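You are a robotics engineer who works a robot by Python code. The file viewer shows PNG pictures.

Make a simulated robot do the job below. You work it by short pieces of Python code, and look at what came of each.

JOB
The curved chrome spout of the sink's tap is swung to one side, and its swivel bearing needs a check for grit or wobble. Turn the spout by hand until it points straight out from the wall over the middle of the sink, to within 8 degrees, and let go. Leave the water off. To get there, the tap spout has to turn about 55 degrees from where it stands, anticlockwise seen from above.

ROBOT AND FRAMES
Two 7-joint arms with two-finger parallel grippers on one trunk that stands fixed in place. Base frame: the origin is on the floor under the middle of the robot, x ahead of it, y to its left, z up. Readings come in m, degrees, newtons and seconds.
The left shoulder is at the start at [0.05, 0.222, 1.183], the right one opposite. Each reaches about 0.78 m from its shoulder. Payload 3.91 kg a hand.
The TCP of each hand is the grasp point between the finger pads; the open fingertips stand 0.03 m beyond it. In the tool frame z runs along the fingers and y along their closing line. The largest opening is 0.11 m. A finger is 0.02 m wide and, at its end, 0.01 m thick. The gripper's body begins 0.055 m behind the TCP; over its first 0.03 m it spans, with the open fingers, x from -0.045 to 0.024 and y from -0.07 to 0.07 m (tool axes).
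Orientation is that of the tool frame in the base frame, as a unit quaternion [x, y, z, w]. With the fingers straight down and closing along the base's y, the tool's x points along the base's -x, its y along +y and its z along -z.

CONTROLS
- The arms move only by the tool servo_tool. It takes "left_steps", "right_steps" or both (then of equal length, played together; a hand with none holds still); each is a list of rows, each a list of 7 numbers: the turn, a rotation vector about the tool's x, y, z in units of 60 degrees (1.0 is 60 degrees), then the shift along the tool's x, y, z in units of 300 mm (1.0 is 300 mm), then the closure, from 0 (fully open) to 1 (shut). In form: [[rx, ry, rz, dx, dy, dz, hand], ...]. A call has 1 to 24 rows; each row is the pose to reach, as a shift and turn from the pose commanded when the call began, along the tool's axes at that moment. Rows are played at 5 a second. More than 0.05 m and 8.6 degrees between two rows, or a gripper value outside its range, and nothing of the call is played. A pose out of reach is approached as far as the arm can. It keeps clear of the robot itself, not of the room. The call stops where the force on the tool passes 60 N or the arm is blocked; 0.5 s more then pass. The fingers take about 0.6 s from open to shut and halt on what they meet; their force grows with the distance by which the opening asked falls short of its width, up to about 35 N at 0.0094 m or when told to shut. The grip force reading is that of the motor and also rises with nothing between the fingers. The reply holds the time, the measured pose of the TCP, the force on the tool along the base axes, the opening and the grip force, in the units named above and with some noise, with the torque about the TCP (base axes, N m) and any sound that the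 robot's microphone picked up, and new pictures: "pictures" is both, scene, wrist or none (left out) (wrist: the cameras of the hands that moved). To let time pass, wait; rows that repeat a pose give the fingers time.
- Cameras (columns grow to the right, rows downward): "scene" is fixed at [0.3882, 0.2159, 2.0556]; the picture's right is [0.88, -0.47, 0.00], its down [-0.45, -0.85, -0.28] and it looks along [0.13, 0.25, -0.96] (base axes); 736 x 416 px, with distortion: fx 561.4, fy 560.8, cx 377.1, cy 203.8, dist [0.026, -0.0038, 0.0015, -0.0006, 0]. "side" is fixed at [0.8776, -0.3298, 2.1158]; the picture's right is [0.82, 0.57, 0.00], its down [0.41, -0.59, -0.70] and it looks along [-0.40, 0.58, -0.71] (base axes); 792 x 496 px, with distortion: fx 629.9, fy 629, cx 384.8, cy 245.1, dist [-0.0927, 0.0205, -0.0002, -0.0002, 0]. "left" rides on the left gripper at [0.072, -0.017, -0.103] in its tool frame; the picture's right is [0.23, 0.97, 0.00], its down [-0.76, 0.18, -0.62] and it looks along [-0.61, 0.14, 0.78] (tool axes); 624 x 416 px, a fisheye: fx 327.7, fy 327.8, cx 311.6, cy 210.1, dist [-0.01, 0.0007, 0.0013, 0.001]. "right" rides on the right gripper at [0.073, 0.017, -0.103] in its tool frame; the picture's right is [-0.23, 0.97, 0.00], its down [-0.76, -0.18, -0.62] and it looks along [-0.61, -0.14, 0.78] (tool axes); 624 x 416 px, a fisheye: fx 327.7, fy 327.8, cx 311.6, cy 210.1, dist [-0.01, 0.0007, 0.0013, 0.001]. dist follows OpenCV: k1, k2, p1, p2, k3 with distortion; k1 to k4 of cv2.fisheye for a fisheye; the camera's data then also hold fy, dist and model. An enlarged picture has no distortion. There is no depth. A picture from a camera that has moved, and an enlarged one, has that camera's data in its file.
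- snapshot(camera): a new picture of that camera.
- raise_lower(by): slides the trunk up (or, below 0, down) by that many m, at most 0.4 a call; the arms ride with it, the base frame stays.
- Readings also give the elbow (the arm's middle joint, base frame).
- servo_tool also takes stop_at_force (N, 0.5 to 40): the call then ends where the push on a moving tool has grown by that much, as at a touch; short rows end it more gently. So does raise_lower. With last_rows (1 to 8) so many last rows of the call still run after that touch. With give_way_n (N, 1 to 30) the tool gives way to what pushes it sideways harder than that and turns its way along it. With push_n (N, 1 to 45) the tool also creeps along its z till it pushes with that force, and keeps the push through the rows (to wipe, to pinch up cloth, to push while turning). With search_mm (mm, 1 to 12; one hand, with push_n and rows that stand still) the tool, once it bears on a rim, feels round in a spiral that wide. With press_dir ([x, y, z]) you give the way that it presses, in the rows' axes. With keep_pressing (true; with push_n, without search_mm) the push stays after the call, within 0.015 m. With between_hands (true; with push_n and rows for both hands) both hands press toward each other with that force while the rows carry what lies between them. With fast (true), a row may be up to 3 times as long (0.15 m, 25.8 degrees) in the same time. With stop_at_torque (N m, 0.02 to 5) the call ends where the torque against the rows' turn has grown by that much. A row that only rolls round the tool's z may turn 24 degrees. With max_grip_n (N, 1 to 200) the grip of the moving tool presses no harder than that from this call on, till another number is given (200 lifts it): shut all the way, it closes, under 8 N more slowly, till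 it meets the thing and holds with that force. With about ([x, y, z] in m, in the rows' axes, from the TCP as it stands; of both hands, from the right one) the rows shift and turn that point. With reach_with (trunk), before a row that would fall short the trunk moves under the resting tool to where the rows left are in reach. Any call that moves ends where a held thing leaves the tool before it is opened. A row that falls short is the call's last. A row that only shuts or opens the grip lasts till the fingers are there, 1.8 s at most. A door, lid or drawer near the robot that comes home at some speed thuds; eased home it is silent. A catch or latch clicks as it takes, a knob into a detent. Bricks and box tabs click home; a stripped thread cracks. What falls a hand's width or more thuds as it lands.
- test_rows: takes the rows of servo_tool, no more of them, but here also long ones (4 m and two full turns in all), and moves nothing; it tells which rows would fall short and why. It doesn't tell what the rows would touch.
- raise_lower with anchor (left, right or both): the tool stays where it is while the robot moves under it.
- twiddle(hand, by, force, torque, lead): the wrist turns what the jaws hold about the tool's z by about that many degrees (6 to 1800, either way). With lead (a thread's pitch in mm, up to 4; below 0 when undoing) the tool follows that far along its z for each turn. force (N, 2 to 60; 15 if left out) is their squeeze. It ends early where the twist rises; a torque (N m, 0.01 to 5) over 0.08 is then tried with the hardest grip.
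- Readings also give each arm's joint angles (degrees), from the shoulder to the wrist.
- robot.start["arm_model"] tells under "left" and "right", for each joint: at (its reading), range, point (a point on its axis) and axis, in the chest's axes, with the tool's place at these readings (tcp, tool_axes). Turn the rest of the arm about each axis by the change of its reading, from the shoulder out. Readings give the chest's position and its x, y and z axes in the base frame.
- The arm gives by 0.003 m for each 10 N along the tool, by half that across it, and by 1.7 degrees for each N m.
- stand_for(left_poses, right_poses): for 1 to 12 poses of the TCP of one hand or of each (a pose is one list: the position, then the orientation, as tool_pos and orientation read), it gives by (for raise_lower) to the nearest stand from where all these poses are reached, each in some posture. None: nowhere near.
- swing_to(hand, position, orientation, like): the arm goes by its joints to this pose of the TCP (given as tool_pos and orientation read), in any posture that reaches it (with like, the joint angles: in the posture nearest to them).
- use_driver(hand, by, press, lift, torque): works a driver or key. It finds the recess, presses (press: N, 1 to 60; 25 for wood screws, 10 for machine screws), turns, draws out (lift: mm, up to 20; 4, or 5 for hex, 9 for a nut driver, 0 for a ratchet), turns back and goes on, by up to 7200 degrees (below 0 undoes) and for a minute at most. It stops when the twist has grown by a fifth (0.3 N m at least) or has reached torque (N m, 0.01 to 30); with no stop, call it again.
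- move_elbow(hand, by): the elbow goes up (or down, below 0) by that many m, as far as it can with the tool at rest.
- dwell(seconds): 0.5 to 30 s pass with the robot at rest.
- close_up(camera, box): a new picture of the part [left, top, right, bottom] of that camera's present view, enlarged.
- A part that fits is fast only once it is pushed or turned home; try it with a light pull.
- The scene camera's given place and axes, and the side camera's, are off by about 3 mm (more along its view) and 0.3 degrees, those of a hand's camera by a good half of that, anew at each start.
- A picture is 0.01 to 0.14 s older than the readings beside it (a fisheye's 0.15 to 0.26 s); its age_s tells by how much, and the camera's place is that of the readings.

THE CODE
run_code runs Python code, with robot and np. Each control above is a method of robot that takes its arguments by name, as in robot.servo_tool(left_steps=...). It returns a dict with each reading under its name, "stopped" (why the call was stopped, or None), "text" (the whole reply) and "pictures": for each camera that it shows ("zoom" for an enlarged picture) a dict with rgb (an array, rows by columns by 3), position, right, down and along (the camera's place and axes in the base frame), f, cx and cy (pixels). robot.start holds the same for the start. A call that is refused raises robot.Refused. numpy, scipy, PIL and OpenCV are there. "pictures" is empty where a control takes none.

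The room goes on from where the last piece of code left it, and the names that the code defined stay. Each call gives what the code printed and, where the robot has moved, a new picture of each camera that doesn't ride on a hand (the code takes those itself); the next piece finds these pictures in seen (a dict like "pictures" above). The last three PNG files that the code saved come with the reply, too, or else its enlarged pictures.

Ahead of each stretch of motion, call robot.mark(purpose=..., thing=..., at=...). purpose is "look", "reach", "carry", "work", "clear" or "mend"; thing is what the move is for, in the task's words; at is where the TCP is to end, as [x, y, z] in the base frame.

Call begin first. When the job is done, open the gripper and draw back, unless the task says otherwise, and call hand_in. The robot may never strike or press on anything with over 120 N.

Request:
begin()

```text
The code runs in /workdir/runs/start0.
time: 0.0
left_tool_pos: [0.1711, 0.2202, 1.3406]
left_orientation: [0.0, 1.0, 0.0, 0.0]
left_ft_force: [-0.6, 0.6, -0.3]
left_moment: [0.01, -0.02, -0.01]
left_width: 0.11
left_finger_force: 0.0
left_joint angles: [12.1, 134.0, 49.9, 110.2, -18.6, 113.4, -125.5]
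left_elbow: [0.0174, 0.4271, 1.3991]
right_tool_pos: [0.341, 0.0074, 1.3462]
right_orientation: [0.0, 1.0, 0.001, 0.0]
right_ft_force: [0.6, 0.8, 0.0]
right_moment: [0.03, 0.0, 0.01]
right_width: 0.1101
right_finger_force: 0.1
right_joint angles: [136.9, 5.8, -83.9, 66.2, -48.0, 115.2, -107.1]
right_elbow: [0.2522, -0.2304, 1.4004]
trunk travel left (down, up): [-0.425, 0.057]
chest position: [0.0002, 0.0002, 1.1824]
chest axes: [[1.0, 0.0002, 0.0], [-0.0002, 1.0, 0.0], [0.0, 0.0, 1.0]]
at 0 s; pictures: scene, side
```

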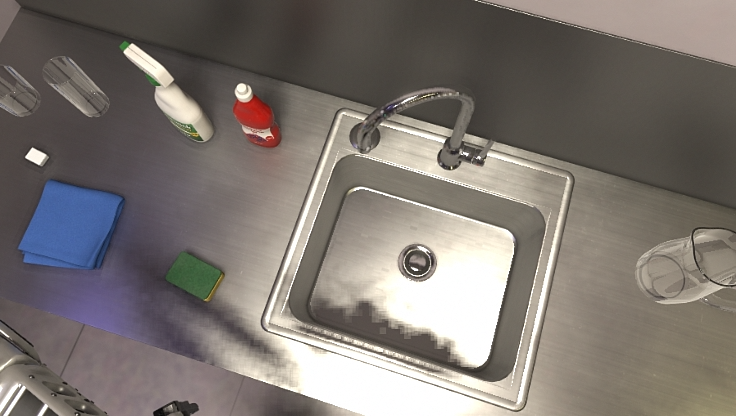

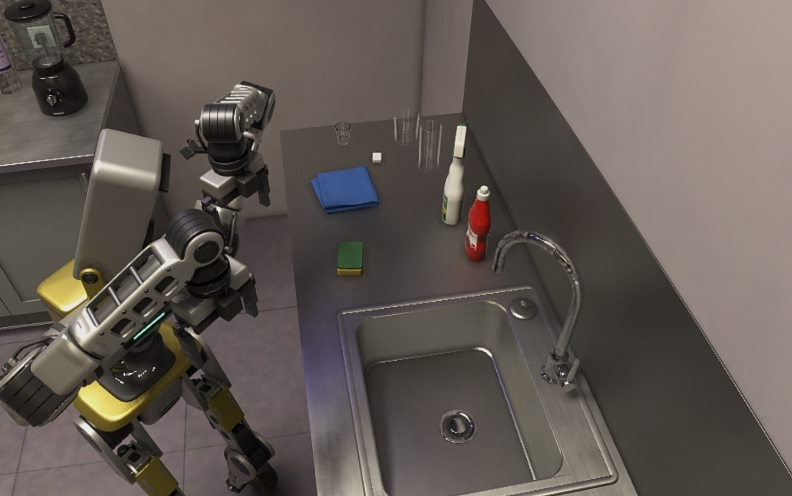

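```python
from PIL import Image
print(robot.start.keys())
for k,v in robot.start['pictures'].items():
    print(k,{a:b for a,b in v.items() if a!='rgb'})
a=robot.close_up(camera='scene',box=[330,60,520,200])
b=robot.close_up(camera='side',box=[460,210,640,410])
za=a['pictures']['zoom'];zb=b['pictures']['zoom']
for z in (za,zb): print({k:v for k,v in z.items() if k!='rgb'},z['rgb'].shape)
Image.fromarray(za['rgb']).save('za.png');Image.fromarray(zb['rgb']).save('zb.png')
print(robot.start['arm_model'])
```

```text
dict_keys(['stopped', 'text', 'time', 'left_tool_pos', 'left_orientation', 'left_ft_force', 'left_moment', 'left_width', 'left_finger_force', 'left_joint angles', 'left_elbow', 'right_tool_pos', 'right_orientation', 'right_ft_force', 'right_moment', 'right_width', 'right_finger_force', 'right_joint angles', 'right_elbow', 'trunk travel left (down, up)', 'chest position', 'chest axes', 'pictures', 'arm_model'])
scene {'position': array([0.3882, 0.2159, 2.0556]), 'right': array([ 0.8828, -0.4697,  0.    ]), 'down': array([-0.4509, -0.8476, -0.2799]), 'along': array([ 0.1315,  0.2471, -0.96  ]), 'f': 561.4, 'cx': 377.1, 'cy': 203.8, 'fy': 560.8, 'dist': array([ 0.026 , -0.0038,  0.0015, -0.0006,  0.    ]), 'model': 'radial', 'age_s': 0.109}
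right {'position': array([0.2689, 0.0235, 1.4503]), 'right': array([2.266e-01, 9.740e-01, 5.000e-04]), 'down': array([ 0.761 , -0.1774,  0.6241]), 'along': array([ 0.6079, -0.1411, -0.7814]), 'f': 327.7, 'cx': 311.6, 'cy': 210.1, 'fy': 327.8, 'dist': array([-0.01  ,  0.0007,  0.0013,  0.001 ]), 'model': 'fisheye', 'age_s': 0.191}
left {'position': array([0.0992, 0.2046, 1.4424]), 'right': array([-0.2268,  0.9739,  0.0016]), 'down': array([0.7612, 0.1762, 0.6241]), 'along': array([ 0.6076,  0.1427, -0.7814]), 'f': 327.7, 'cx': 311.6, 'cy': 210.1, 'fy': 327.8, 'dist': array([-0.01  ,  0.0007,  0.0013,  0.001 ]), 'model': 'fisheye', 'age_s': 0.19}
side {'position': array([ 0.8776, -0.3298,  2.1158]), 'right': array([0.8207, 0.5714, 0.    ]), 'down': array([ 0.4075, -0.5853, -0.701 ]), 'along': array([-0.4005,  0.5753, -0.7131]), 'f': 629.9, 'cx': 384.8, 'cy': 245.1, 'fy': 629.0, 'dist': array([-0.0927,  0.0205, -0.0002, -0.0002,  0.    ]), 'model': 'radial', 'age_s': 0.106}
{'position': array([0.3882, 0.2159, 2.0556]), 'right': array([ 0.8828, -0.4697,  0.    ]), 'down': array([-0.4509, -0.8476, -0.2799]), 'along': array([ 0.1315,  0.2471, -0.96  ]), 'f': 1668.1, 'cx': 225.8, 'cy': 427.3, 'age_s': 0.109} (416, 736, 3)
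{'position': array([ 0.8776, -0.3298,  2.1158]), 'right': array([0.8207, 0.5714, 0.    ]), 'down': array([ 0.4075, -0.5853, -0.701 ]), 'along': array([-0.4005,  0.5753, -0.7131]), 'f': 1535.0, 'cx': -13.7, 'cy': 86.8, 'age_s': 0.106} (498, 792, 3)
{'left': {'at': [12.09, 133.97, 49.87, 110.15, -18.64, 113.4, -125.52], 'range': [[-66.0, 170.0], [-23.0, 147.0], [-147.0, 147.0], [2.0, 144.0], [-164.0, 164.0], [-115.0, 115.0], [-172.0, 172.0]], 'point': [[0.05, 0.1578, 0.0], [0.05, 0.2222, 0.0], [0.037, 0.2865, 0.0606], [0.017, 0.4258, 0.2155], [0.067, 0.3669, 0.2696], [0.1715, 0.2207, 0.3475], [0.1715, 0.2207, 0.2925]], 'axis': [[0.0, -1.0, 0.0], [0.9778, 0.0, 0.2094], [0.1454, -0.7197, -0.6789], [0.8448, 0.4475, -0.2934], [-0.5335, 0.7463, -0.3979], [0.8135, 0.5815, -0.0002], [-0.0003, 0.0007, 1.0]], 'slides': [False, False, False, False, False, False, False], 'tcp': [0.1716, 0.2206, 0.1575], 'tool_axes': [[-1.0, -0.0007, -0.0003], [-0.0007, 1.0, -0.0007], [0.0003, -0.0007, -1.0]]}, 'right': {'at': [136.91, 5.78, -83.9, 66.21, -47.96, 115.16, -107.09], 'range': [[-66.0, 170.0], [-23.0, 147.0], [-147.0, 147.0], [2.0, 144.0], [-164.0, 164.0], [-115.0, 115.0], [-172.0, 172.0]], 'point': [[0.05, -0.1578, 0.0], [0.05, -0.2222, 0.0], [0.1107, -0.2312, 0.0649], [0.2521, -0.2324, 0.2191], [0.2891, -0.1626, 0.2706], [0.3411, 0.0068, 0.3541], [0.3412, 0.0068, 0.2991]], 'axis': [[0.0, -1.0, 0.0], [0.7303, 0.0, -0.6832], [0.6797, -0.1007, 0.7266], [-0.7334, -0.1057, 0.6715], [0.2657, 0.8646, 0.4264], [-0.9558, 0.2939, -0.0004], [0.0008, 0.0012, -1.0]], 'slides': [False, False, False, False, False, False, False], 'tcp': [0.3413, 0.007, 0.1641], 'tool_axes': [[-1.0, 0.0, -0.0008], [0.0, 1.0, 0.0012], [0.0008, 0.0012, -1.0]]}}
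at 0 s; pictures: za.png, zb.png
```

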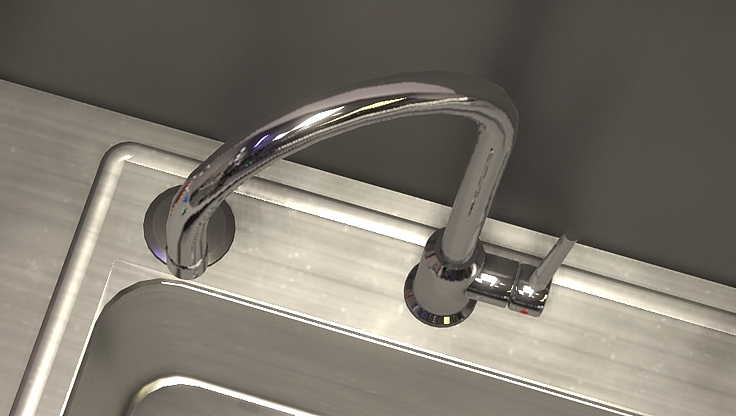

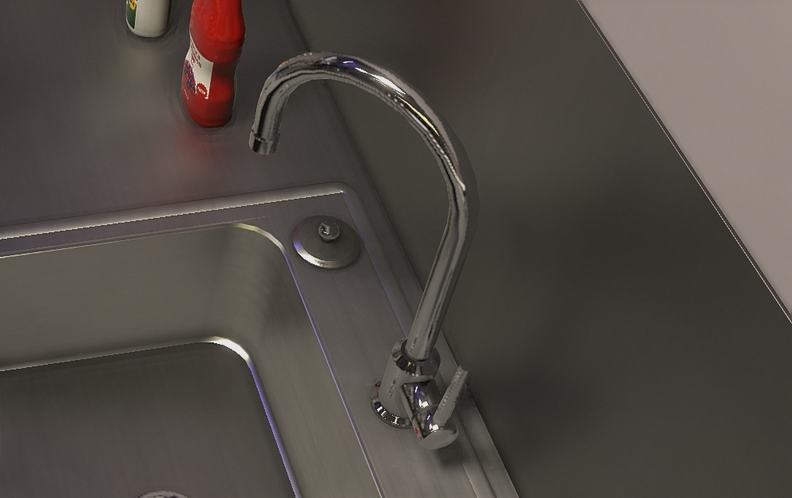

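```python
import cv2
def ray(c,uv):
    uv=np.array(uv,float)
    if 'dist' in c:
        K=np.array([[c['f'],0,c['cx']],[0,c.get('fy',c['f']),c['cy']],[0,0,1]])
        if c['model']=='fisheye':
            n=cv2.fisheye.undistortPoints(uv.reshape(1,1,2),K,np.array(c['dist'],float)).ravel()
        else:
            n=cv2.undistortPoints(uv.reshape(1,1,2),K,np.array(c['dist'],float)).ravel()
    else:
        n=[(uv[0]-c['cx'])/c['f'],(uv[1]-c['cy'])/c['f']]
    d=n[0]*c['right']+n[1]*c['down']+c['along']
    return np.array(c['position']),d/np.linalg.norm(d)
def proj(c,P):
    P=np.atleast_2d(P)-c['position']
    Q=np.stack([P@c['right'],P@c['down'],P@c['along']],1)
    K=np.array([[c['f'],0,c['cx']],[0,c.get('fy',c['f']),c['cy']],[0,0,1]])
    if 'dist' in c:
        if c['model']=='fisheye':
            return cv2.fisheye.projectPoints(Q.reshape(-1,1,3),np.zeros(3),np.zeros(3),K,np.array(c['dist'],float))[0].reshape(-1,2)
        return cv2.projectPoints(Q,np.zeros(3),np.zeros(3),K,np.array(c['dist'],float))[0].reshape(-1,2)
    return Q[:,:2]/Q[:,2:]*c['f']+[c['cx'],c['cy']]
def tri(*rs):
    A=np.zeros((3,3));b=np.zeros(3)
    for o,d in rs:
        M=np.eye(3)-np.outer(d,d);A+=M;b+=M@o
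    p=np.linalg.solve(A,b)
    return p,[round(np.linalg.norm(np.cross(p-o,d)),4) for o,d in rs]
def onz(c,uv,z):
    o,d=ray(c,uv);return o+d*(z-o[2])/d[2]
np.set_printoptions(precision=4,suppress=True)
S=robot.start['pictures']['scene'];D=robot.start['pictures']['side']
print('tip',tri(ray(za,(187,268)),ray(zb,(262,147))))
print('collar',tri(ray(za,(455,252)),ray(zb,(417,355))))
print('base',tri(ray(za,(439,295)),ray(zb,(397,405))))
print('lever tip',tri(ray(za,(569,237)),ray(zb,(464,372))))
print('drain',tri(ray(S,(417,262)),ray(D,(457,426))))
print('corner back left',tri(ray(S,(340,110)),ray(D,(530,287))))
print('corner front left',tri(ray(S,(264,327)),ray(D,(339,313))))
print('corner back right',tri(ray(S,(572,175)),ray(D,(617,480))))
Image.fromarray(robot.start['pictures']['left']['rgb']).save('l.png')
Image.fromarray(robot.start['pictures']['right']['rgb']).save('r.png')
zc=robot.close_up(camera='scene',box=[240,80,600,416])['pictures']['zoom']
Image.fromarray(zc['rgb']).save('zc.png')
```

```text
tip (array([0.5493, 0.5669, 1.0976]), [np.float64(0.004), np.float64(0.004)])
collar (array([0.7402, 0.5345, 0.9719]), [np.float64(0.003), np.float64(0.003)])
base (array([0.7382, 0.5338, 0.8908]), [np.float64(0.0027), np.float64(0.0027)])
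lever tip (array([0.7878, 0.4873, 1.0434]), [np.float64(0.0025), np.float64(0.0025)])
drain (array([0.5898, 0.3881, 0.7164]), [np.float64(0.0026), np.float64(0.0026)])
corner back left (array([0.5798, 0.7568, 0.8799]), [np.float64(0.0004), np.float64(0.0004)])
corner front left (array([0.2275, 0.3971, 0.891 ]), [np.float64(0.0052), np.float64(0.0052)])
corner back right (array([0.9582, 0.3756, 0.8902]), [np.float64(0.0029), np.float64(0.0029)])
at 0 s; pictures: l.png, r.png, zc.png
```

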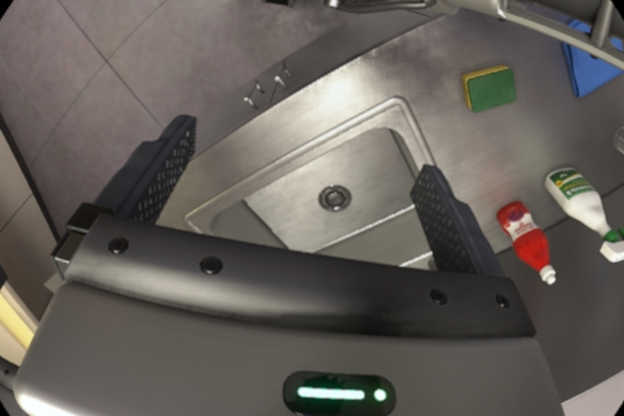

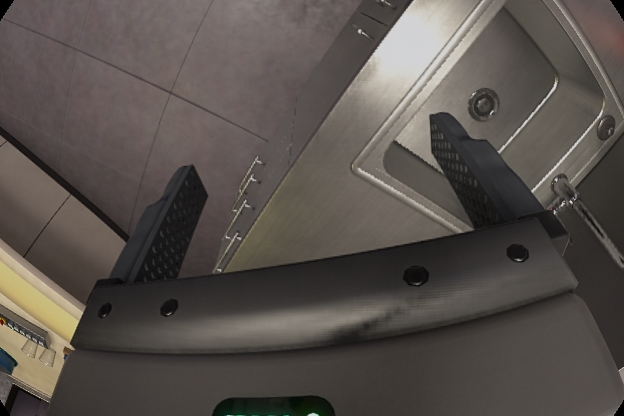

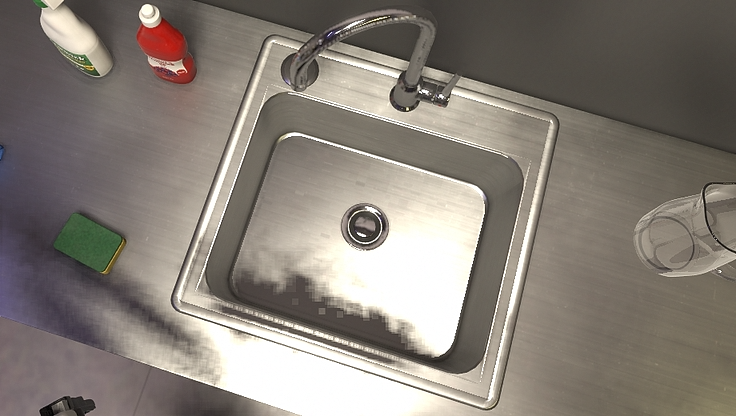

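```python
# sink edges from scene
zz=0.888
for nm,(p,q) in dict(back=((345,110),(568,172)),left=((337,114),(263,321)),right=((574,181),(525,403)),front=((268,332),(515,410))).items():
    P=onz(S,p,zz);Q=onz(S,q,zz);d=Q-P
    print(nm,P,Q,np.degrees(np.arctan2(d[1],d[0])))
A0=np.array([0.7395,0.534,0]);th0=np.radians(170.2)
u=np.array([np.cos(th0),np.sin(th0),0]);n=np.array([-u[1],u[0],0])
def onplane(c,uv):
    o,d=ray(c,uv);t=((A0-o)@n)/(d@n);p=o+t*d
    return np.array([(p-A0)@u,p[2]])
print('side')
for uv in [(262,147),(266,115),(280,82),(300,67),(330,65),(365,76),(400,98),(430,128),(452,165),(462,205),(456,245),(440,290),(420,345)]:
    print(uv,onplane(zb,uv))
print('scene')
for uv in [(187,268),(186,230),(200,195),(235,162),(290,128),(350,103),(410,91),(460,91),(492,105),(498,135),(480,185),(458,245)]:
    print(uv,onplane(za,uv))
zd=robot.close_up(camera='side',box=[480,220,600,300])['pictures']['zoom']
ze=robot.close_up(camera='scene',box=[345,75,485,175])['pictures']['zoom']
Image.fromarray(zd['rgb']).save('zd.png');Image.fromarray(ze['rgb']).save('ze.png')
```

```text
back [0.5883 0.7474 0.888 ] [0.9529 0.3839 0.888 ] -44.91276567963756
left [0.5677 0.7471 0.888 ] [0.2263 0.406  0.888 ] -135.0257302969555
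right [0.9529 0.3603 0.888 ] [0.6129 0.0228 0.888 ] -135.20896416103682
front [0.2261 0.3813 0.888 ] [0.5888 0.021  0.888 ] -44.80977577389026
side
(262, 147) [0.189  1.1027]
(266, 115) [0.191  1.1427]
(280, 82) [0.1837 1.1889]
(300, 67) [0.168  1.2178]
(330, 65) [0.1416 1.2384]
(365, 76) [0.1096 1.2483]
(400, 98) [0.0763 1.2473]
(430, 128) [0.0458 1.2356]
(452, 165) [0.0199 1.2124]
(462, 205) [0.0022 1.1786]
(456, 245) [-0.0038  1.1331]
(440, 290) [-0.0035  1.0724]
(420, 345) [-0.0028  0.9918]
scene
(187, 268) [0.1945 1.0886]
(186, 230) [0.1938 1.148 ]
(200, 195) [0.1845 1.1912]
(235, 162) [0.1639 1.2205]
(290, 128) [0.133  1.2422]
(350, 103) [0.0995 1.2506]
(410, 91) [0.0647 1.2434]
(460, 91) [0.0333 1.2246]
(492, 105) [0.0093 1.1934]
(498, 135) [-0.0019  1.1481]
(480, 185) [-0.0016  1.0772]
(458, 245) [-0.0007  0.9784]
at 0 s; pictures: zd.png, ze.png
```

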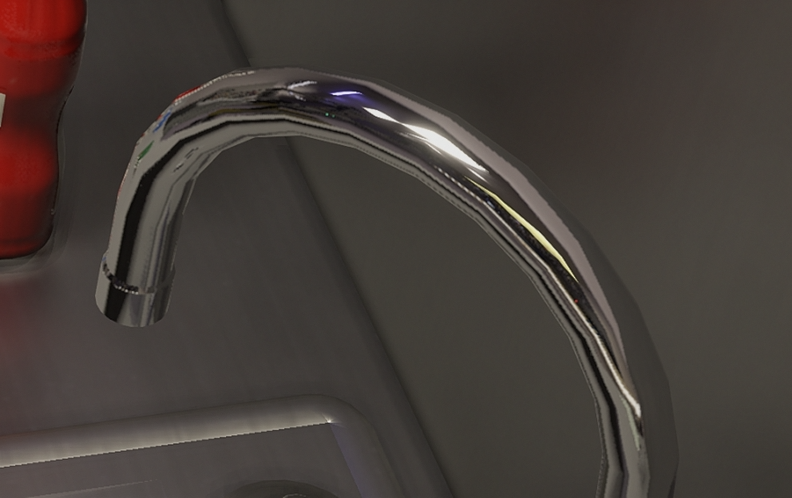

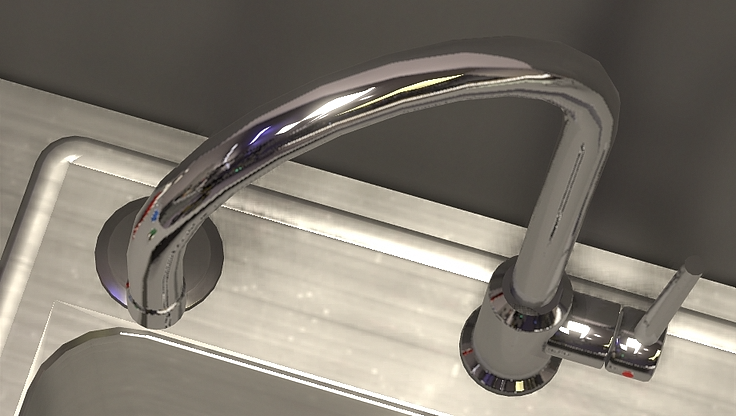

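```python
from scipy.spatial.transform import Rotation as R, Slerp
print('red bottle',tri(ray(S,(243,91)),ray(D,(484,189))))
print('spray',tri(ray(S,(130,48)),ray(D,(461,127))))
AX=np.array([0.7390,0.534,0.0]);RA=0.096;ZC=1.153
def gpose(th,tilt,back=0.0,phi=None):
    # th: spout heading; phi: place on the arc from its top; tilt: lean of tool from vertical
    if phi is None: phi=tilt
    t=np.radians(th);a=np.radians(tilt);f=np.radians(phi)
    u=np.array([np.cos(t),np.sin(t),0]);k=np.array([0,0,1.])
    p=AX+u*(RA+RA*np.sin(f))+k*(ZC+RA*np.cos(f))
    z=-(u*np.sin(a)+k*np.cos(a));x=u*np.cos(a)-k*np.sin(a);y=np.cross(z,x)
    return p-back*z,R.from_matrix(np.stack([x,y,z],1))
def rows(cur,poses,cl):
    p0,R0=cur;out=[]
    cl=np.broadcast_to(cl,(len(poses),))
    for (p,Rr),c in zip(poses,cl):
        out.append(list(np.degrees((R0.inv()*Rr).as_rotvec())/60)+list(R0.inv().apply(p-p0)/0.3)+[float(c)])
    return [[float(v) for v in r] for r in out]
cur=(np.array(robot.start['left_tool_pos']),R.from_quat(robot.start['left_orientation']))
for tilt in (30,45,60):
    ps=[gpose(170.2,tilt,0.08),gpose(170.2,tilt)]+[gpose(t,tilt) for t in (185,200,212,225)]+[gpose(225,tilt,0.12)]
    print(tilt,ps[1][0],robot.test_rows(left_steps=rows(cur,ps,0))['text'])
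```

```text
red bottle (array([0.4031, 0.7697, 1.1159]), [np.float64(0.0041), np.float64(0.0041)])
spray (array([0.2565, 0.9125, 1.1603]), [np.float64(0.0001), np.float64(0.0001)])
30 [0.5971 0.5585 1.2361] left hand would fall short: row 1, 2, 3, 4, 6, 7 (row 1: joint 6, 7 at its end (1 is at the shoulder); short by 0.19 m and 12.0 degrees; another posture of the arm reaches the last pose; with reach_with the robot looks for a place from which the rows are in reach)
45 [0.5775 0.5619 1.2209] left hand would fall short: row 1, 2, 3 (row 1: joint 7 at its end (1 is at the shoulder); short by 0.167 m and 16.0 degrees; another posture of the arm reaches the last pose; with reach_with the robot looks for a place from which the rows are in reach)
60 [0.5625 0.5645 1.201 ] left hand would fall short: row 1, 2, 3 (row 1: joint 7 at its end (1 is at the shoulder); short by 0.157 m and 19.0 degrees; another posture of the arm reaches the last pose; with reach_with the robot looks for a place from which the rows are in reach)
at 0 s; pictures: scene, side
```

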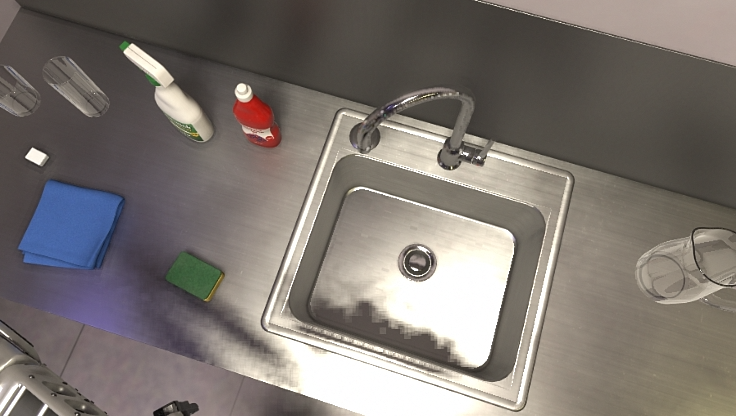

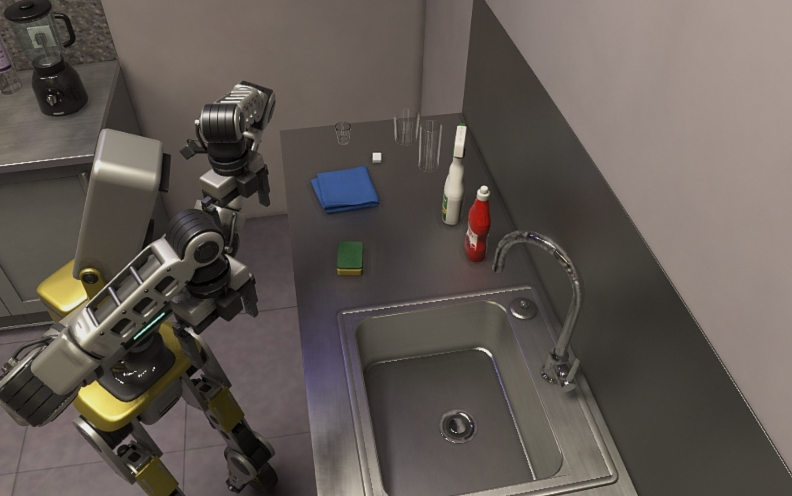

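```python
from scipy.optimize import least_squares
M=robot.start['arm_model']['left'];CH=np.array(robot.start['chest position'])
q0=np.array(M['at']);lim=np.array(M['range'])
def fk(q,full=False):
    Rr=R.identity();t=np.zeros(3);pts=[]
    for i in range(7):
        a=np.array(M['axis'][i]);a=a/np.linalg.norm(a);p=np.array(M['point'][i])
        pts.append(Rr.apply(p)+t+CH)
        Ri=R.from_rotvec(a*np.radians(q[i]-q0[i]))
        t=Rr.apply(p-Ri.apply(p))+t;Rr=Rr*Ri
    P=Rr.apply(M['tcp'])+t+CH;Ro=Rr*R.from_matrix(np.array(M['tool_axes']).T)
    return (P,Ro,pts) if full else (P,Ro)
def ik(pose,qs,w=1e-4,qref=None):
    qref=qs if qref is None else qref
    def f(q):
        P,Ro=fk(q)
        return np.r_[(P-pose[0])*10,(Ro*pose[1].inv()).as_rotvec()*3,w*(q-qref)]
    r=least_squares(f,np.clip(qs,lim[:,0]+1.1,lim[:,1]-1.1),bounds=(lim[:,0]+1,lim[:,1]-1))
    return r.x,np.linalg.norm(r.fun[:6])
def interp(a,b,n):
    sl=Slerp([0,1],R.concatenate([a[1],b[1]]))
    return [(a[0]+(b[0]-a[0])*s,sl(s)) for s in np.arange(1,n+1)/n]
print(fk(q0)[0],fk(q0)[1].as_quat())
FL=R.from_rotvec([0,0,np.pi])
for tilt in (45,70):
  for flip in (0,1):
    def g(*a,**k):
        p,Rr=gpose(*a,**k);return (p,Rr*FL if flip else Rr)
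    print('tilt',tilt,'flip',flip)
    q=q0.copy()
    ps=interp(cur,g(170.2,tilt,0.08),10)+[g(170.2,tilt)]+[g(t,tilt) for t in (185,200,212,225)]+[g(225,tilt,0.12)]
    for i,p in enumerate(ps):
        q,e=ik(p,q,1e-3)
        if i in (2,5,9,10,12,14,15): print(i,np.round(q),round(e,3),fk(q,1)[2][3])
```

```text
[0.1718 0.2208 1.3399] [-0.0003  1.     -0.0003  0.0001]
tilt 45 flip 0
2 [   7.  119.   44.  105.  -48.  111. -145.] 0.0 [0.0466 0.4759 1.3396]
5 [  -2.  111.   40.   91.  -68.   98. -170.] 0.0 [0.0692 0.4954 1.3012]
9 [ -42.  104.   72.   81.  -90.   72. -171.] 0.979 [0.1172 0.5059 1.2464]
10 [ -50.  109.   67.   77.  -90.   59. -171.] 0.937 [0.1423 0.4984 1.2483]
12 [ -54.  119.   70.   74. -101.   68. -146.] 0.001 [0.1852 0.4727 1.2724]
14 [ -58.  139.   66.   64. -108.   79. -114.] 0.001 [0.2555 0.4025 1.3024]
15 [ -46.  141.   69.   74. -104.   94. -111.] 0.001 [0.2302 0.3961 1.3449]
tilt 45 flip 1
2 [  13.  121.   28.   99.  -33.  107. -101.] 0.0 [0.0313 0.473  1.3431]
5 [  8. 118.  16.  80. -39.  90. -78.] 0.0 [0.0506 0.4837 1.3262]
9 [-25. 127.  15.  47. -28.  66. -39.] 0.001 [0.1458 0.4563 1.3408]
10 [-42. 130.  21.  41. -22.  59. -42.] 0.002 [0.1946 0.4463 1.3166]
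12 [-26. 146.   3.  74. -48.  35.  23.] 0.004 [0.1765 0.3881 1.3959]
14 [-46. 146.  41.  64. -91.  68.  68.] 0.004 [0.2444 0.378  1.3468]
15 [-35. 146.  49.  74. -91.  84.  71.] 0.001 [0.2088 0.3763 1.3827]
tilt 70 flip 0
2 [  13.  111.   44.  115.  -53.  109. -141.] 0.0 [0.0383 0.4963 1.3   ]
5 [  12.   86.   41.  110.  -84.  100. -164.] 0.0 [0.0664 0.5202 1.1783]
9 [ -65.   83.   85.  100.  -98.   39. -171.] 0.8 [0.0346 0.5201 1.1731]
10 [ -16.   99.   18.   89.  -91.   20. -171.] 0.687 [0.0837 0.5151 1.229 ]
12 [ -31.  110.   31.  102. -139.   43. -105.] 0.004 [0.1221 0.4986 1.2691]
14 [ -48.  139.   40.   91. -133.   72.  -78.] 0.001 [0.2351 0.4073 1.326 ]
15 [ -38.  141.   45.  110. -124.   89.  -73.] 0.001 [0.2083 0.3984 1.3642]
tilt 70 flip 1
2 [ 18. 108.  28. 104. -34. 106. -99.] 0.001 [0.0359 0.5033 1.2817]
5 [ 20.  81.  32.  92. -60. 100. -69.] 0.001 [0.0791 0.5178 1.1522]
9 [ 18.  73.  25.  80. -87.  64. -27.] 0.001 [0.0915 0.5093 1.1119]
10 [ 44.  62.   3.  70. -99.  63. -30.] 0.003 [0.1613 0.4857 1.0969]
12 [  41.   49.   -2.  102. -155.   74.   24.] 0.002 [0.1947 0.4457 1.0473]
14 [  84.   50.  -69.   91. -163.   91.   72.] 0.003 [0.2563 0.4377 1.1687]
15 [  89.   47.  -67.  110. -159.  114.   75.] 0.001 [0.2657 0.4286 1.1869]
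at 0 s; pictures: none, as the robot has not moved
```

```python
def gp(th,tilt,back=0.0,phi=None):
    p,Rr=gpose(th,tilt,back,phi);return (p,Rr*FL)
for tilt in (45,55,65,75):
    pre=gp(170.2,tilt,0.09)
    print(tilt,'turn',np.degrees((cur[1].inv()*pre[1]).as_rotvec()))
    ps=interp(cur,pre,10)+[gp(170.2,tilt,0.04),gp(170.2,tilt)]+[gp(t,tilt) for t in np.linspace(170.2,225,9)[1:]]+[gp(225,tilt,0.06),gp(225,tilt,0.12)]
    print(tilt,ps[11][0],robot.test_rows(left_steps=rows(cur,ps,0))['text'])
    q=q0.copy()
    for i,p in enumerate(ps):
        q,e=ik(p,q,1e-3)
        if i in (4,9,11,15,19,21): print('  ',i,np.round(q),round(e,3),fk(q,1)[2][3])
```

```text
45 turn [  65.3836    5.6054 -157.8501]
45 [0.5775 0.5619 1.2209] left hand would fall short: row 14 (row 14: joint 1, 4 at its end (1 is at the shoulder); short by 0.015 m and 309.0 degrees; another posture of the arm reaches the last pose; with reach_with the robot looks for a place from which the rows are in reach)
   4 [ 11. 118.  18.  86. -38.  98. -86.] 0.0 [0.0405 0.4829 1.3274]
   9 [-23. 127.  14.  47. -29.  67. -39.] 0.001 [0.1407 0.457  1.3429]
   11 [-42. 130.  21.  41. -22.  59. -42.] 0.001 [0.1947 0.4464 1.3163]
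   15 [-25. 146.   0.  74. -42.  34.  15.] 0.002 [0.1744 0.3888 1.3966]
   19 [-46. 146.  41.  64. -91.  68.  68.] 0.002 [0.2446 0.378  1.3467]
   21 [-35. 146.  49.  74. -91.  84.  71.] 0.001 [0.2088 0.3764 1.3827]
55 turn [  79.04      6.7761 -151.8345]
55 [0.5669 0.5637 1.2081] left hand would fall short: row 14 (row 14: the arm is stretched; short by 0.016 m and 294.0 degrees; another posture of the arm reaches the last pose; with reach_with the robot looks for a place from which the rows are in reach)
   4 [ 19. 108.  18.  91. -42.  98. -83.] 0.0 [0.037  0.5038 1.2804]
   9 [ -6. 113.  11.  66. -43.  55. -34.] 0.001 [0.0824 0.4958 1.2972]
   11 [-33. 118.  24.  57. -30.  46. -42.] 0.001 [0.1472 0.4805 1.2963]
   15 [-20. 146.  -6.  87. -63.  17.  36.] 0.009 [0.1532 0.3906 1.4062]
   19 [ -42.  146.   33.   78. -103.   62.   84.] 0.001 [0.2311 0.3799 1.3598]
   21 [-29. 146.  40.  92. -99.  78.  87.] 0.0 [0.1879 0.3782 1.3963]
65 turn [  92.1768    7.9023 -144.6887]
65 [0.5587 0.5651 1.1936] left hand would fall short: row 14 (row 14: the arm is stretched; short by 0.016 m and 287.0 degrees; another posture of the arm reaches the last pose; with reach_with the robot looks for a place from which the rows are in reach)
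   4 [ 24.  94.  23.  95. -49. 102. -79.] 0.001 [0.0558 0.5188 1.2152]
   9 [ 22.  83.  14.  77. -79.  63. -25.] 0.002 [0.08   0.5183 1.1598]
   11 [ 54.  65.  -9.  67. -97.  66. -28.] 0.001 [0.1654 0.4911 1.1232]
   15 [  49.   61.  -15.   98. -141.   72.   29.] 0.001 [0.1765 0.4796 1.0995]
   19 [  80.   46.  -57.   87. -163.   94.   64.] 0.001 [0.2668 0.4257 1.1551]
   21 [  93.   46.  -66.  105. -153.  114.   73.] 0.003 [0.2686 0.4248 1.2011]
75 turn [ 104.7037    8.9763 -136.4525]
75 [0.553  0.5661 1.1778] left hand would fall short: row 14 (row 14: the arm is stretched; short by 0.017 m and 285.0 degrees; another posture of the arm reaches the last pose; with reach_with the robot looks for a place from which the rows are in reach)
   4 [ 20.  82.  34.  98. -53. 106. -77.] 0.001 [0.0759 0.5188 1.1603]
   9 [ 14.  64.  36.  84. -92.  66. -30.] 0.001 [0.0953 0.4945 1.0689]
   11 [ 37.  59.  11.  72. -98.  60. -33.] 0.001 [0.1563 0.4798 1.0754]
   15 [  34.   46.    6.  104. -155.   67.   20.] 0.001 [0.1798 0.4393 1.0239]
   19 [  92.   52.  -84.   93. -163.   88.   82.] 0.001 [0.2484 0.4451 1.1912]
   21 [  96.   50.  -82.  114. -159.  112.   85.] 0.0 [0.2559 0.4371 1.2063]
at 0 s; pictures: scene, side
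```

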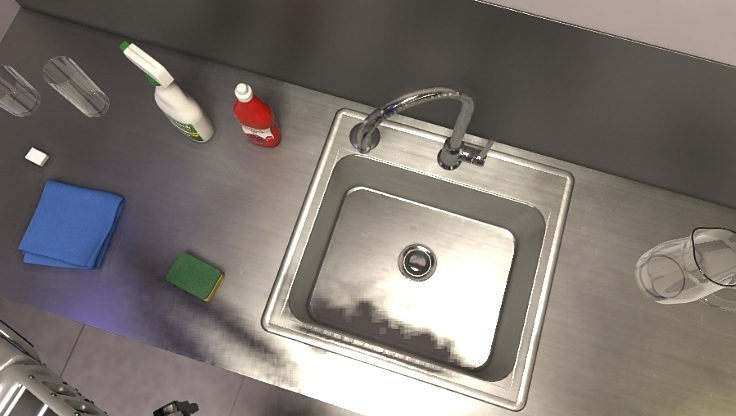

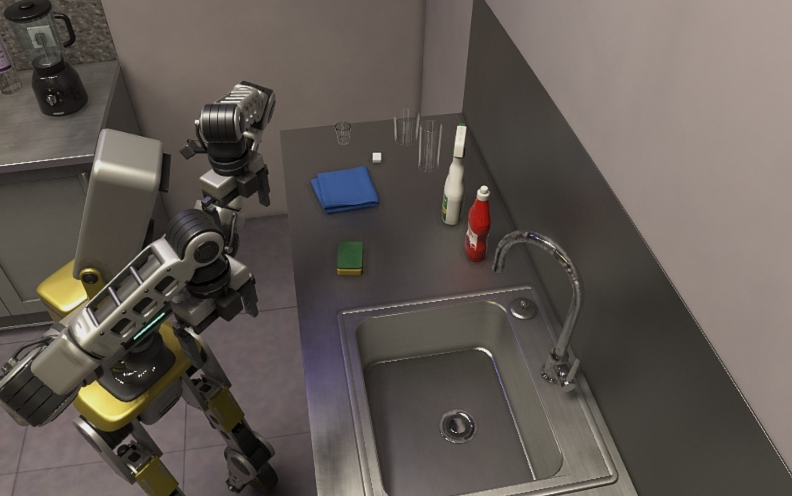

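```python
def rows(cur,poses,cl):
    p0,R0=cur;out=[];prev=np.zeros(3)
    cl=np.broadcast_to(cl,(len(poses),))
    for (p,Rr),c in zip(poses,cl):
        v=(R0.inv()*Rr).as_rotvec();a=np.linalg.norm(v)
        if a>1e-6:
            v2=v/a*(a-2*np.pi)
            if np.linalg.norm(v2-prev)<np.linalg.norm(v-prev): v=v2
        prev=v
        out.append(list(np.degrees(v)/60)+list(R0.inv().apply(p-p0)/0.3)+[float(c)])
    return [[float(v) for v in r] for r in out]
for tilt in (45,55,65,75):
    pre=gp(170.2,tilt,0.09)
    ps=interp(cur,pre,10)+[gp(170.2,tilt,0.04),gp(170.2,tilt)]+[gp(t,tilt) for t in np.linspace(170.2,225,9)[1:]]+[gp(225,tilt,0.06),gp(225,tilt,0.12)]
    print(tilt,robot.test_rows(left_steps=rows(cur,ps,0))['text'])
# unrolled hand on the spout's upright end, coming from the robot's side
def legpose(th,yaw,tilt,zg=1.125,back=0.0):
    t=np.radians(th);u=np.array([np.cos(t),np.sin(t),0]);k=np.array([0,0,1.])
    p=AX+u*2*RA+k*zg
    t=np.radians(th+yaw);u=np.array([np.cos(t),np.sin(t),0]);a=np.radians(tilt)
    z=-(u*np.sin(a)+k*np.cos(a));x=u*np.cos(a)-k*np.sin(a);y=np.cross(z,x)
    return p-back*z,R.from_matrix(np.stack([x,y,z],1))
for tilt in (45,60):
  for yaw in (15,25,35):
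    ps=interp(cur,legpose(170.2,yaw,tilt,back=0.09),10)+[legpose(170.2,yaw,tilt)]+[legpose(t,yaw,tilt) for t in np.linspace(170.2,225,9)[1:]]+[legpose(225,yaw,tilt,back=0.1)]
    print('leg',tilt,yaw,robot.test_rows(left_steps=rows(cur,ps,0))['text'])
```

```text
45 every row is in reach
55 every row is in reach
65 every row is in reach
75 every row is in reach
leg 45 15 left hand would fall short: row 10, 11 (row 10: joint 7 at its end (1 is at the shoulder); short by 0.035 m and 3.0 degrees; another posture of the arm reaches the last pose; with reach_with the robot looks for a place from which the rows are in reach)
leg 45 25 left hand would fall short: row 20 (row 20: joint 1, 2 at its end (1 is at the shoulder); short by 0.025 m and 0.0 degrees; another posture of the arm reaches the last pose; with reach_with the robot looks for a place from which the rows are in reach)
leg 45 35 left hand would fall short: row 19, 20 (row 19: joint 1, 2 at its end (1 is at the shoulder); short by 0.013 m and 4.0 degrees; another posture of the arm reaches the last pose; with reach_with the robot looks for a place from which the rows are in reach)
leg 60 15 left hand would fall short: row 11 (row 11: joint 7 at its end (1 is at the shoulder); short by 0.045 m and 1.0 degrees; another posture of the arm reaches the last pose; with reach_with the robot looks for a place from which the rows are in reach)
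leg 60 25 every row is in reach
leg 60 35 every row is in reach
at 0 s; pictures: scene, side
```

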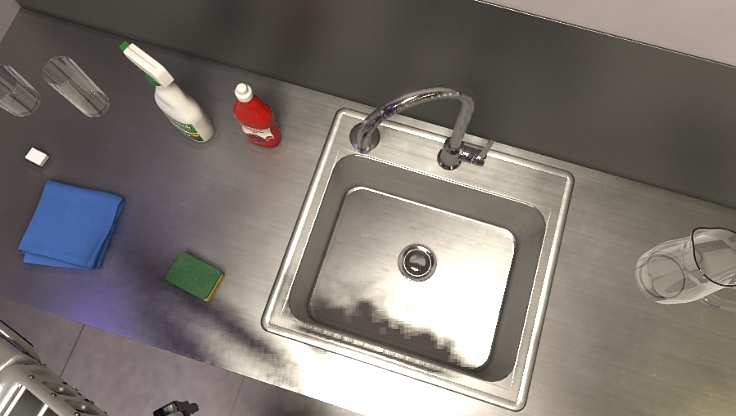

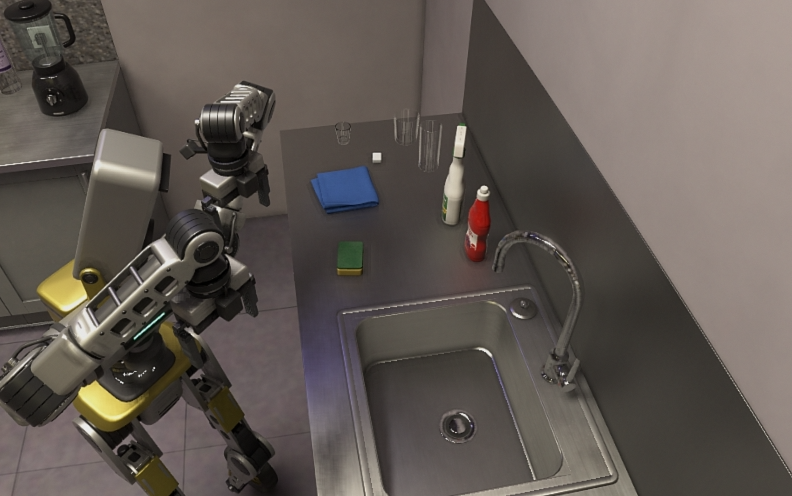

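```python
YAW,TILT,ZG=30,62,1.135
pre=legpose(170.2,YAW,TILT,ZG,0.09)
def bez(a,b,c1,n):
    sl=Slerp([0,1],R.concatenate([a[1],b[1]]));out=[]
    ss=np.linspace(0,1,200);P=np.array([(1-s)**2*a[0]+2*s*(1-s)*c1+s*s*b[0] for s in ss])
    L=np.r_[0,np.cumsum(np.linalg.norm(np.diff(P,axis=0),axis=1))];L/=L[-1]
    for t in np.arange(1,n+1)/n:
        e=0.3*t+0.7*(3*t*t-2*t**3);s=np.interp(e,L,ss)
        out.append(((1-s)**2*a[0]+2*s*(1-s)*c1+s*s*b[0],sl(e)))
    return out
ps=bez(cur,pre,legpose(170.2,YAW,TILT,ZG,0.19)[0],15)
full=ps+[legpose(170.2,YAW,TILT,ZG)]+[legpose(t,YAW,TILT,ZG) for t in np.linspace(170.2,225,7)[1:]]+[legpose(225,YAW,TILT,ZG,0.1)]
t=robot.test_rows(left_steps=rows(cur,full,0))['text'];print(t)
print(max(np.linalg.norm(b[0]-a[0]) for a,b in zip([cur]+ps,ps)))
if 'every row' in t:
    robot.mark(purpose='reach',thing='tap spout',at=[float(v) for v in legpose(170.2,YAW,TILT,ZG)[0]])
    r=robot.servo_tool(left_steps=rows(cur,ps,np.linspace(0,0.3,15)),pictures='wrist')
    cur=pre;print(r['text'],pre[0],pre[1].as_quat())
    W=r['pictures']['left']
    Image.fromarray(W['rgb']).save('w.png')
```

```text
every row is in reach
0.04255153175689329
time: 3.7
left_tool_pos: [0.4732, 0.5398, 1.1776]
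left_orientation: [-0.151, 0.844, 0.092, 0.507]
left_ft_force: [-0.7, 0.1, -0.6]
left_moment: [0.01, 0.04, 0.01]
left_width: 0.0774
left_finger_force: 0.1
left_joint angles: [14.9, 67.3, 21.8, 106.8, -132.3, 74.3, -156.7]
left_elbow: [0.0966, 0.499, 1.0824]
right_tool_pos: [0.3409, 0.0074, 1.3463]
right_orientation: [0.0, 1.0, 0.001, 0.001]
right_ft_force: [-0.4, -0.2, -0.3]
right_moment: [0.0, 0.04, 0.03]
right_width: 0.1101
right_finger_force: 0.0
right_joint angles: [137.0, 5.7, -83.9, 65.9, -47.9, 115.3, -107.2]
right_elbow: [0.2514, -0.2347, 1.4025]
left joints allow a turn about the tool's z of: [20.0, -360.0]
trunk travel left (down, up): [-0.425, 0.057]
chest position: [-0.0, -0.0008, 1.1814]
chest axes: [[1.0, 0.0, 0.0], [0.0, 1.0, -0.0001], [0.0, 0.0001, 1.0]] [0.4752 0.5392 1.1773] [-0.1503  0.8439  0.0903  0.5071]
at 4 s; pictures: scene, side, w.png
```

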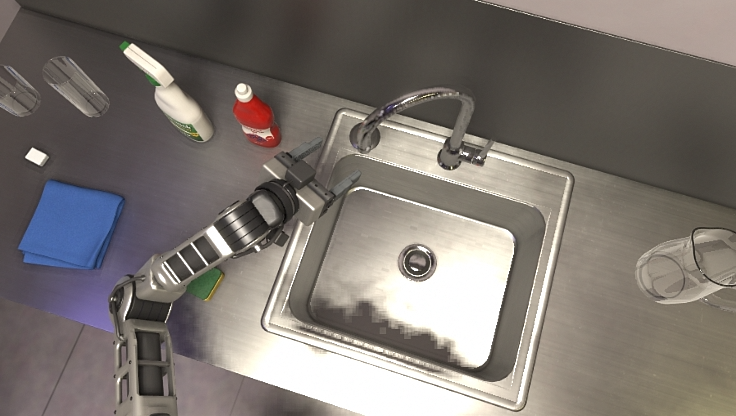

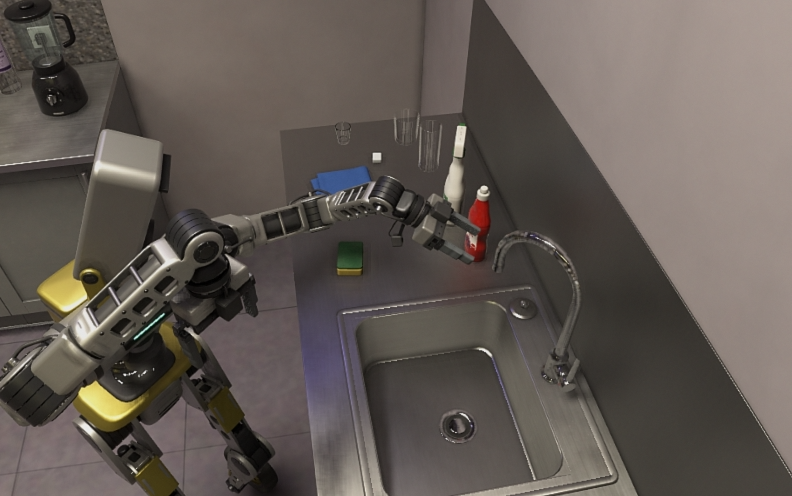

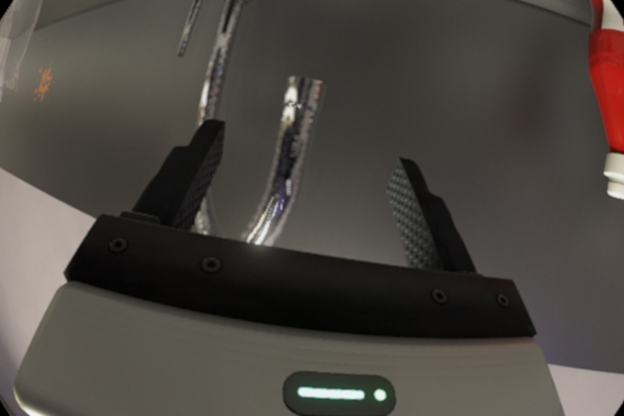

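```python
def spout(th,ax=None):
    ax=AX if ax is None else ax
    t=np.radians(th);u=np.array([np.cos(t),np.sin(t),0]);k=np.array([0,0,1.])
    P=[ax+k*z for z in np.linspace(0.97,ZC,10)]
    P+=[ax+u*(RA-RA*np.cos(a))+k*(ZC+RA*np.sin(a)) for a in np.linspace(0,np.pi,15)]
    P+=[ax+u*2*RA+k*z for z in (1.135,1.12,1.105,1.09)]
    return np.array(P)
def overlay(c,th,name,s=1):
    im=cv2.resize(c['rgb'],None,fx=s,fy=s,interpolation=cv2.INTER_CUBIC)
    for u,v in proj(c,spout(th)): cv2.circle(im,(int(round((u+.5)*s-.5)),int(round((v+.5)*s-.5))),2,(0,255,0),-1)
    Image.fromarray(im).save(name)
W=robot.snapshot(camera='left')['pictures']['left']
overlay(W,170.2,'w.png',2)
zw=robot.close_up(camera='left',box=[160,0,400,200])['pictures']['zoom']
overlay(zw,170.2,'zw.png',1)
overlay(zb,170.2,'zb.png',1)
```

```text
at 4 s; pictures: w.png, zw.png, zb.png
```

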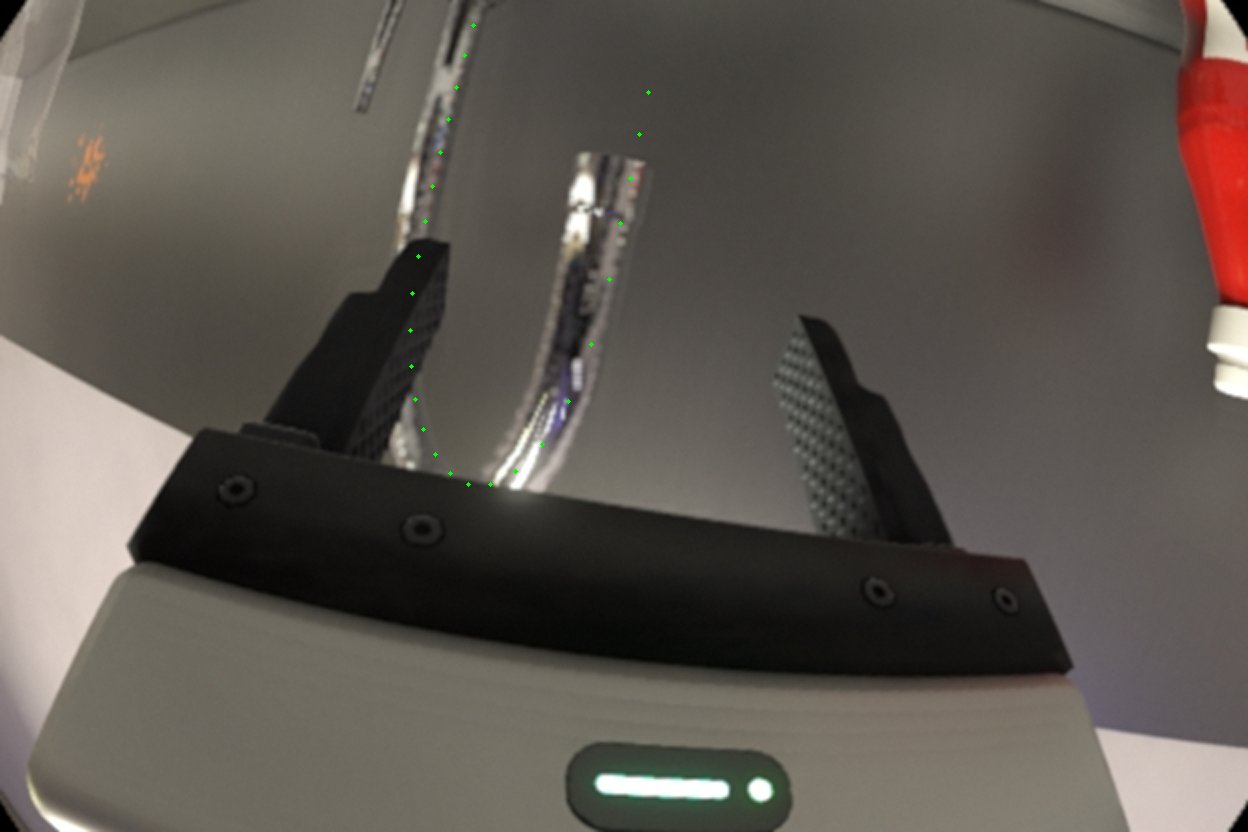

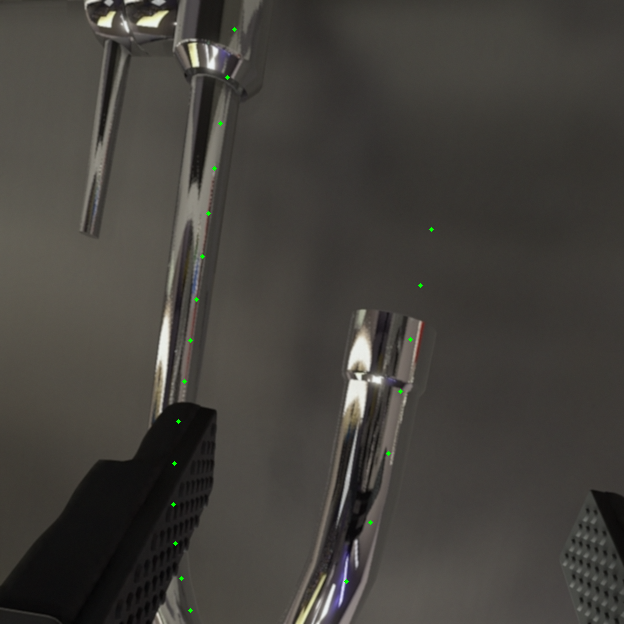

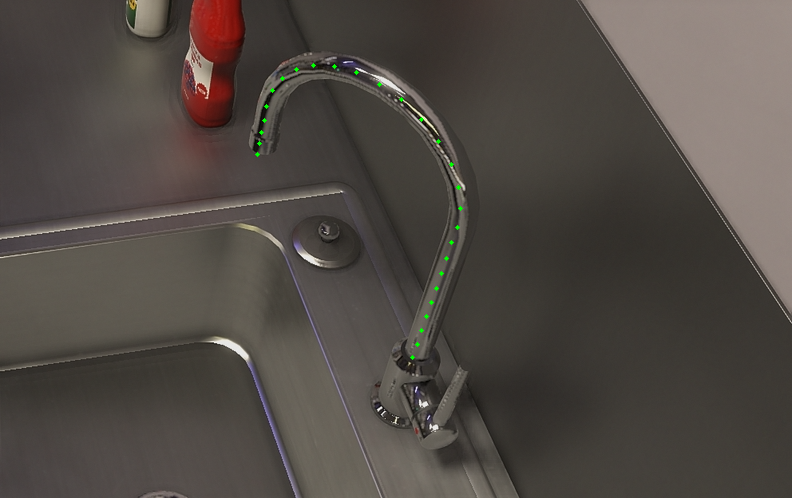

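```python
def enh(c,name,s=1.5):
    im=c['rgb'].astype(float);im=np.clip((im-40)/(120-40),0,1)*255
    im=cv2.resize(im.astype(np.uint8),None,fx=s,fy=s,interpolation=cv2.INTER_CUBIC)
    for x in range(0,c['rgb'].shape[1],50):
        cv2.line(im,(int(x*s),0),(int(x*s),im.shape[0]),(0,160,255),1);cv2.putText(im,str(x),(int(x*s)+2,12),0,0.4,(255,255,0))
    for y in range(0,c['rgb'].shape[0],50):
        cv2.line(im,(0,int(y*s)),(im.shape[1],int(y*s)),(0,160,255),1);cv2.putText(im,str(y),(2,int(y*s)+12),0,0.4,(255,255,0))
    Image.fromarray(im).save(name)
enh(zw,'e1.png');enh(ze,'e2.png');enh(zb,'e3.png')
```

```text
at 4 s; pictures: e1.png, e2.png, e3.png
```

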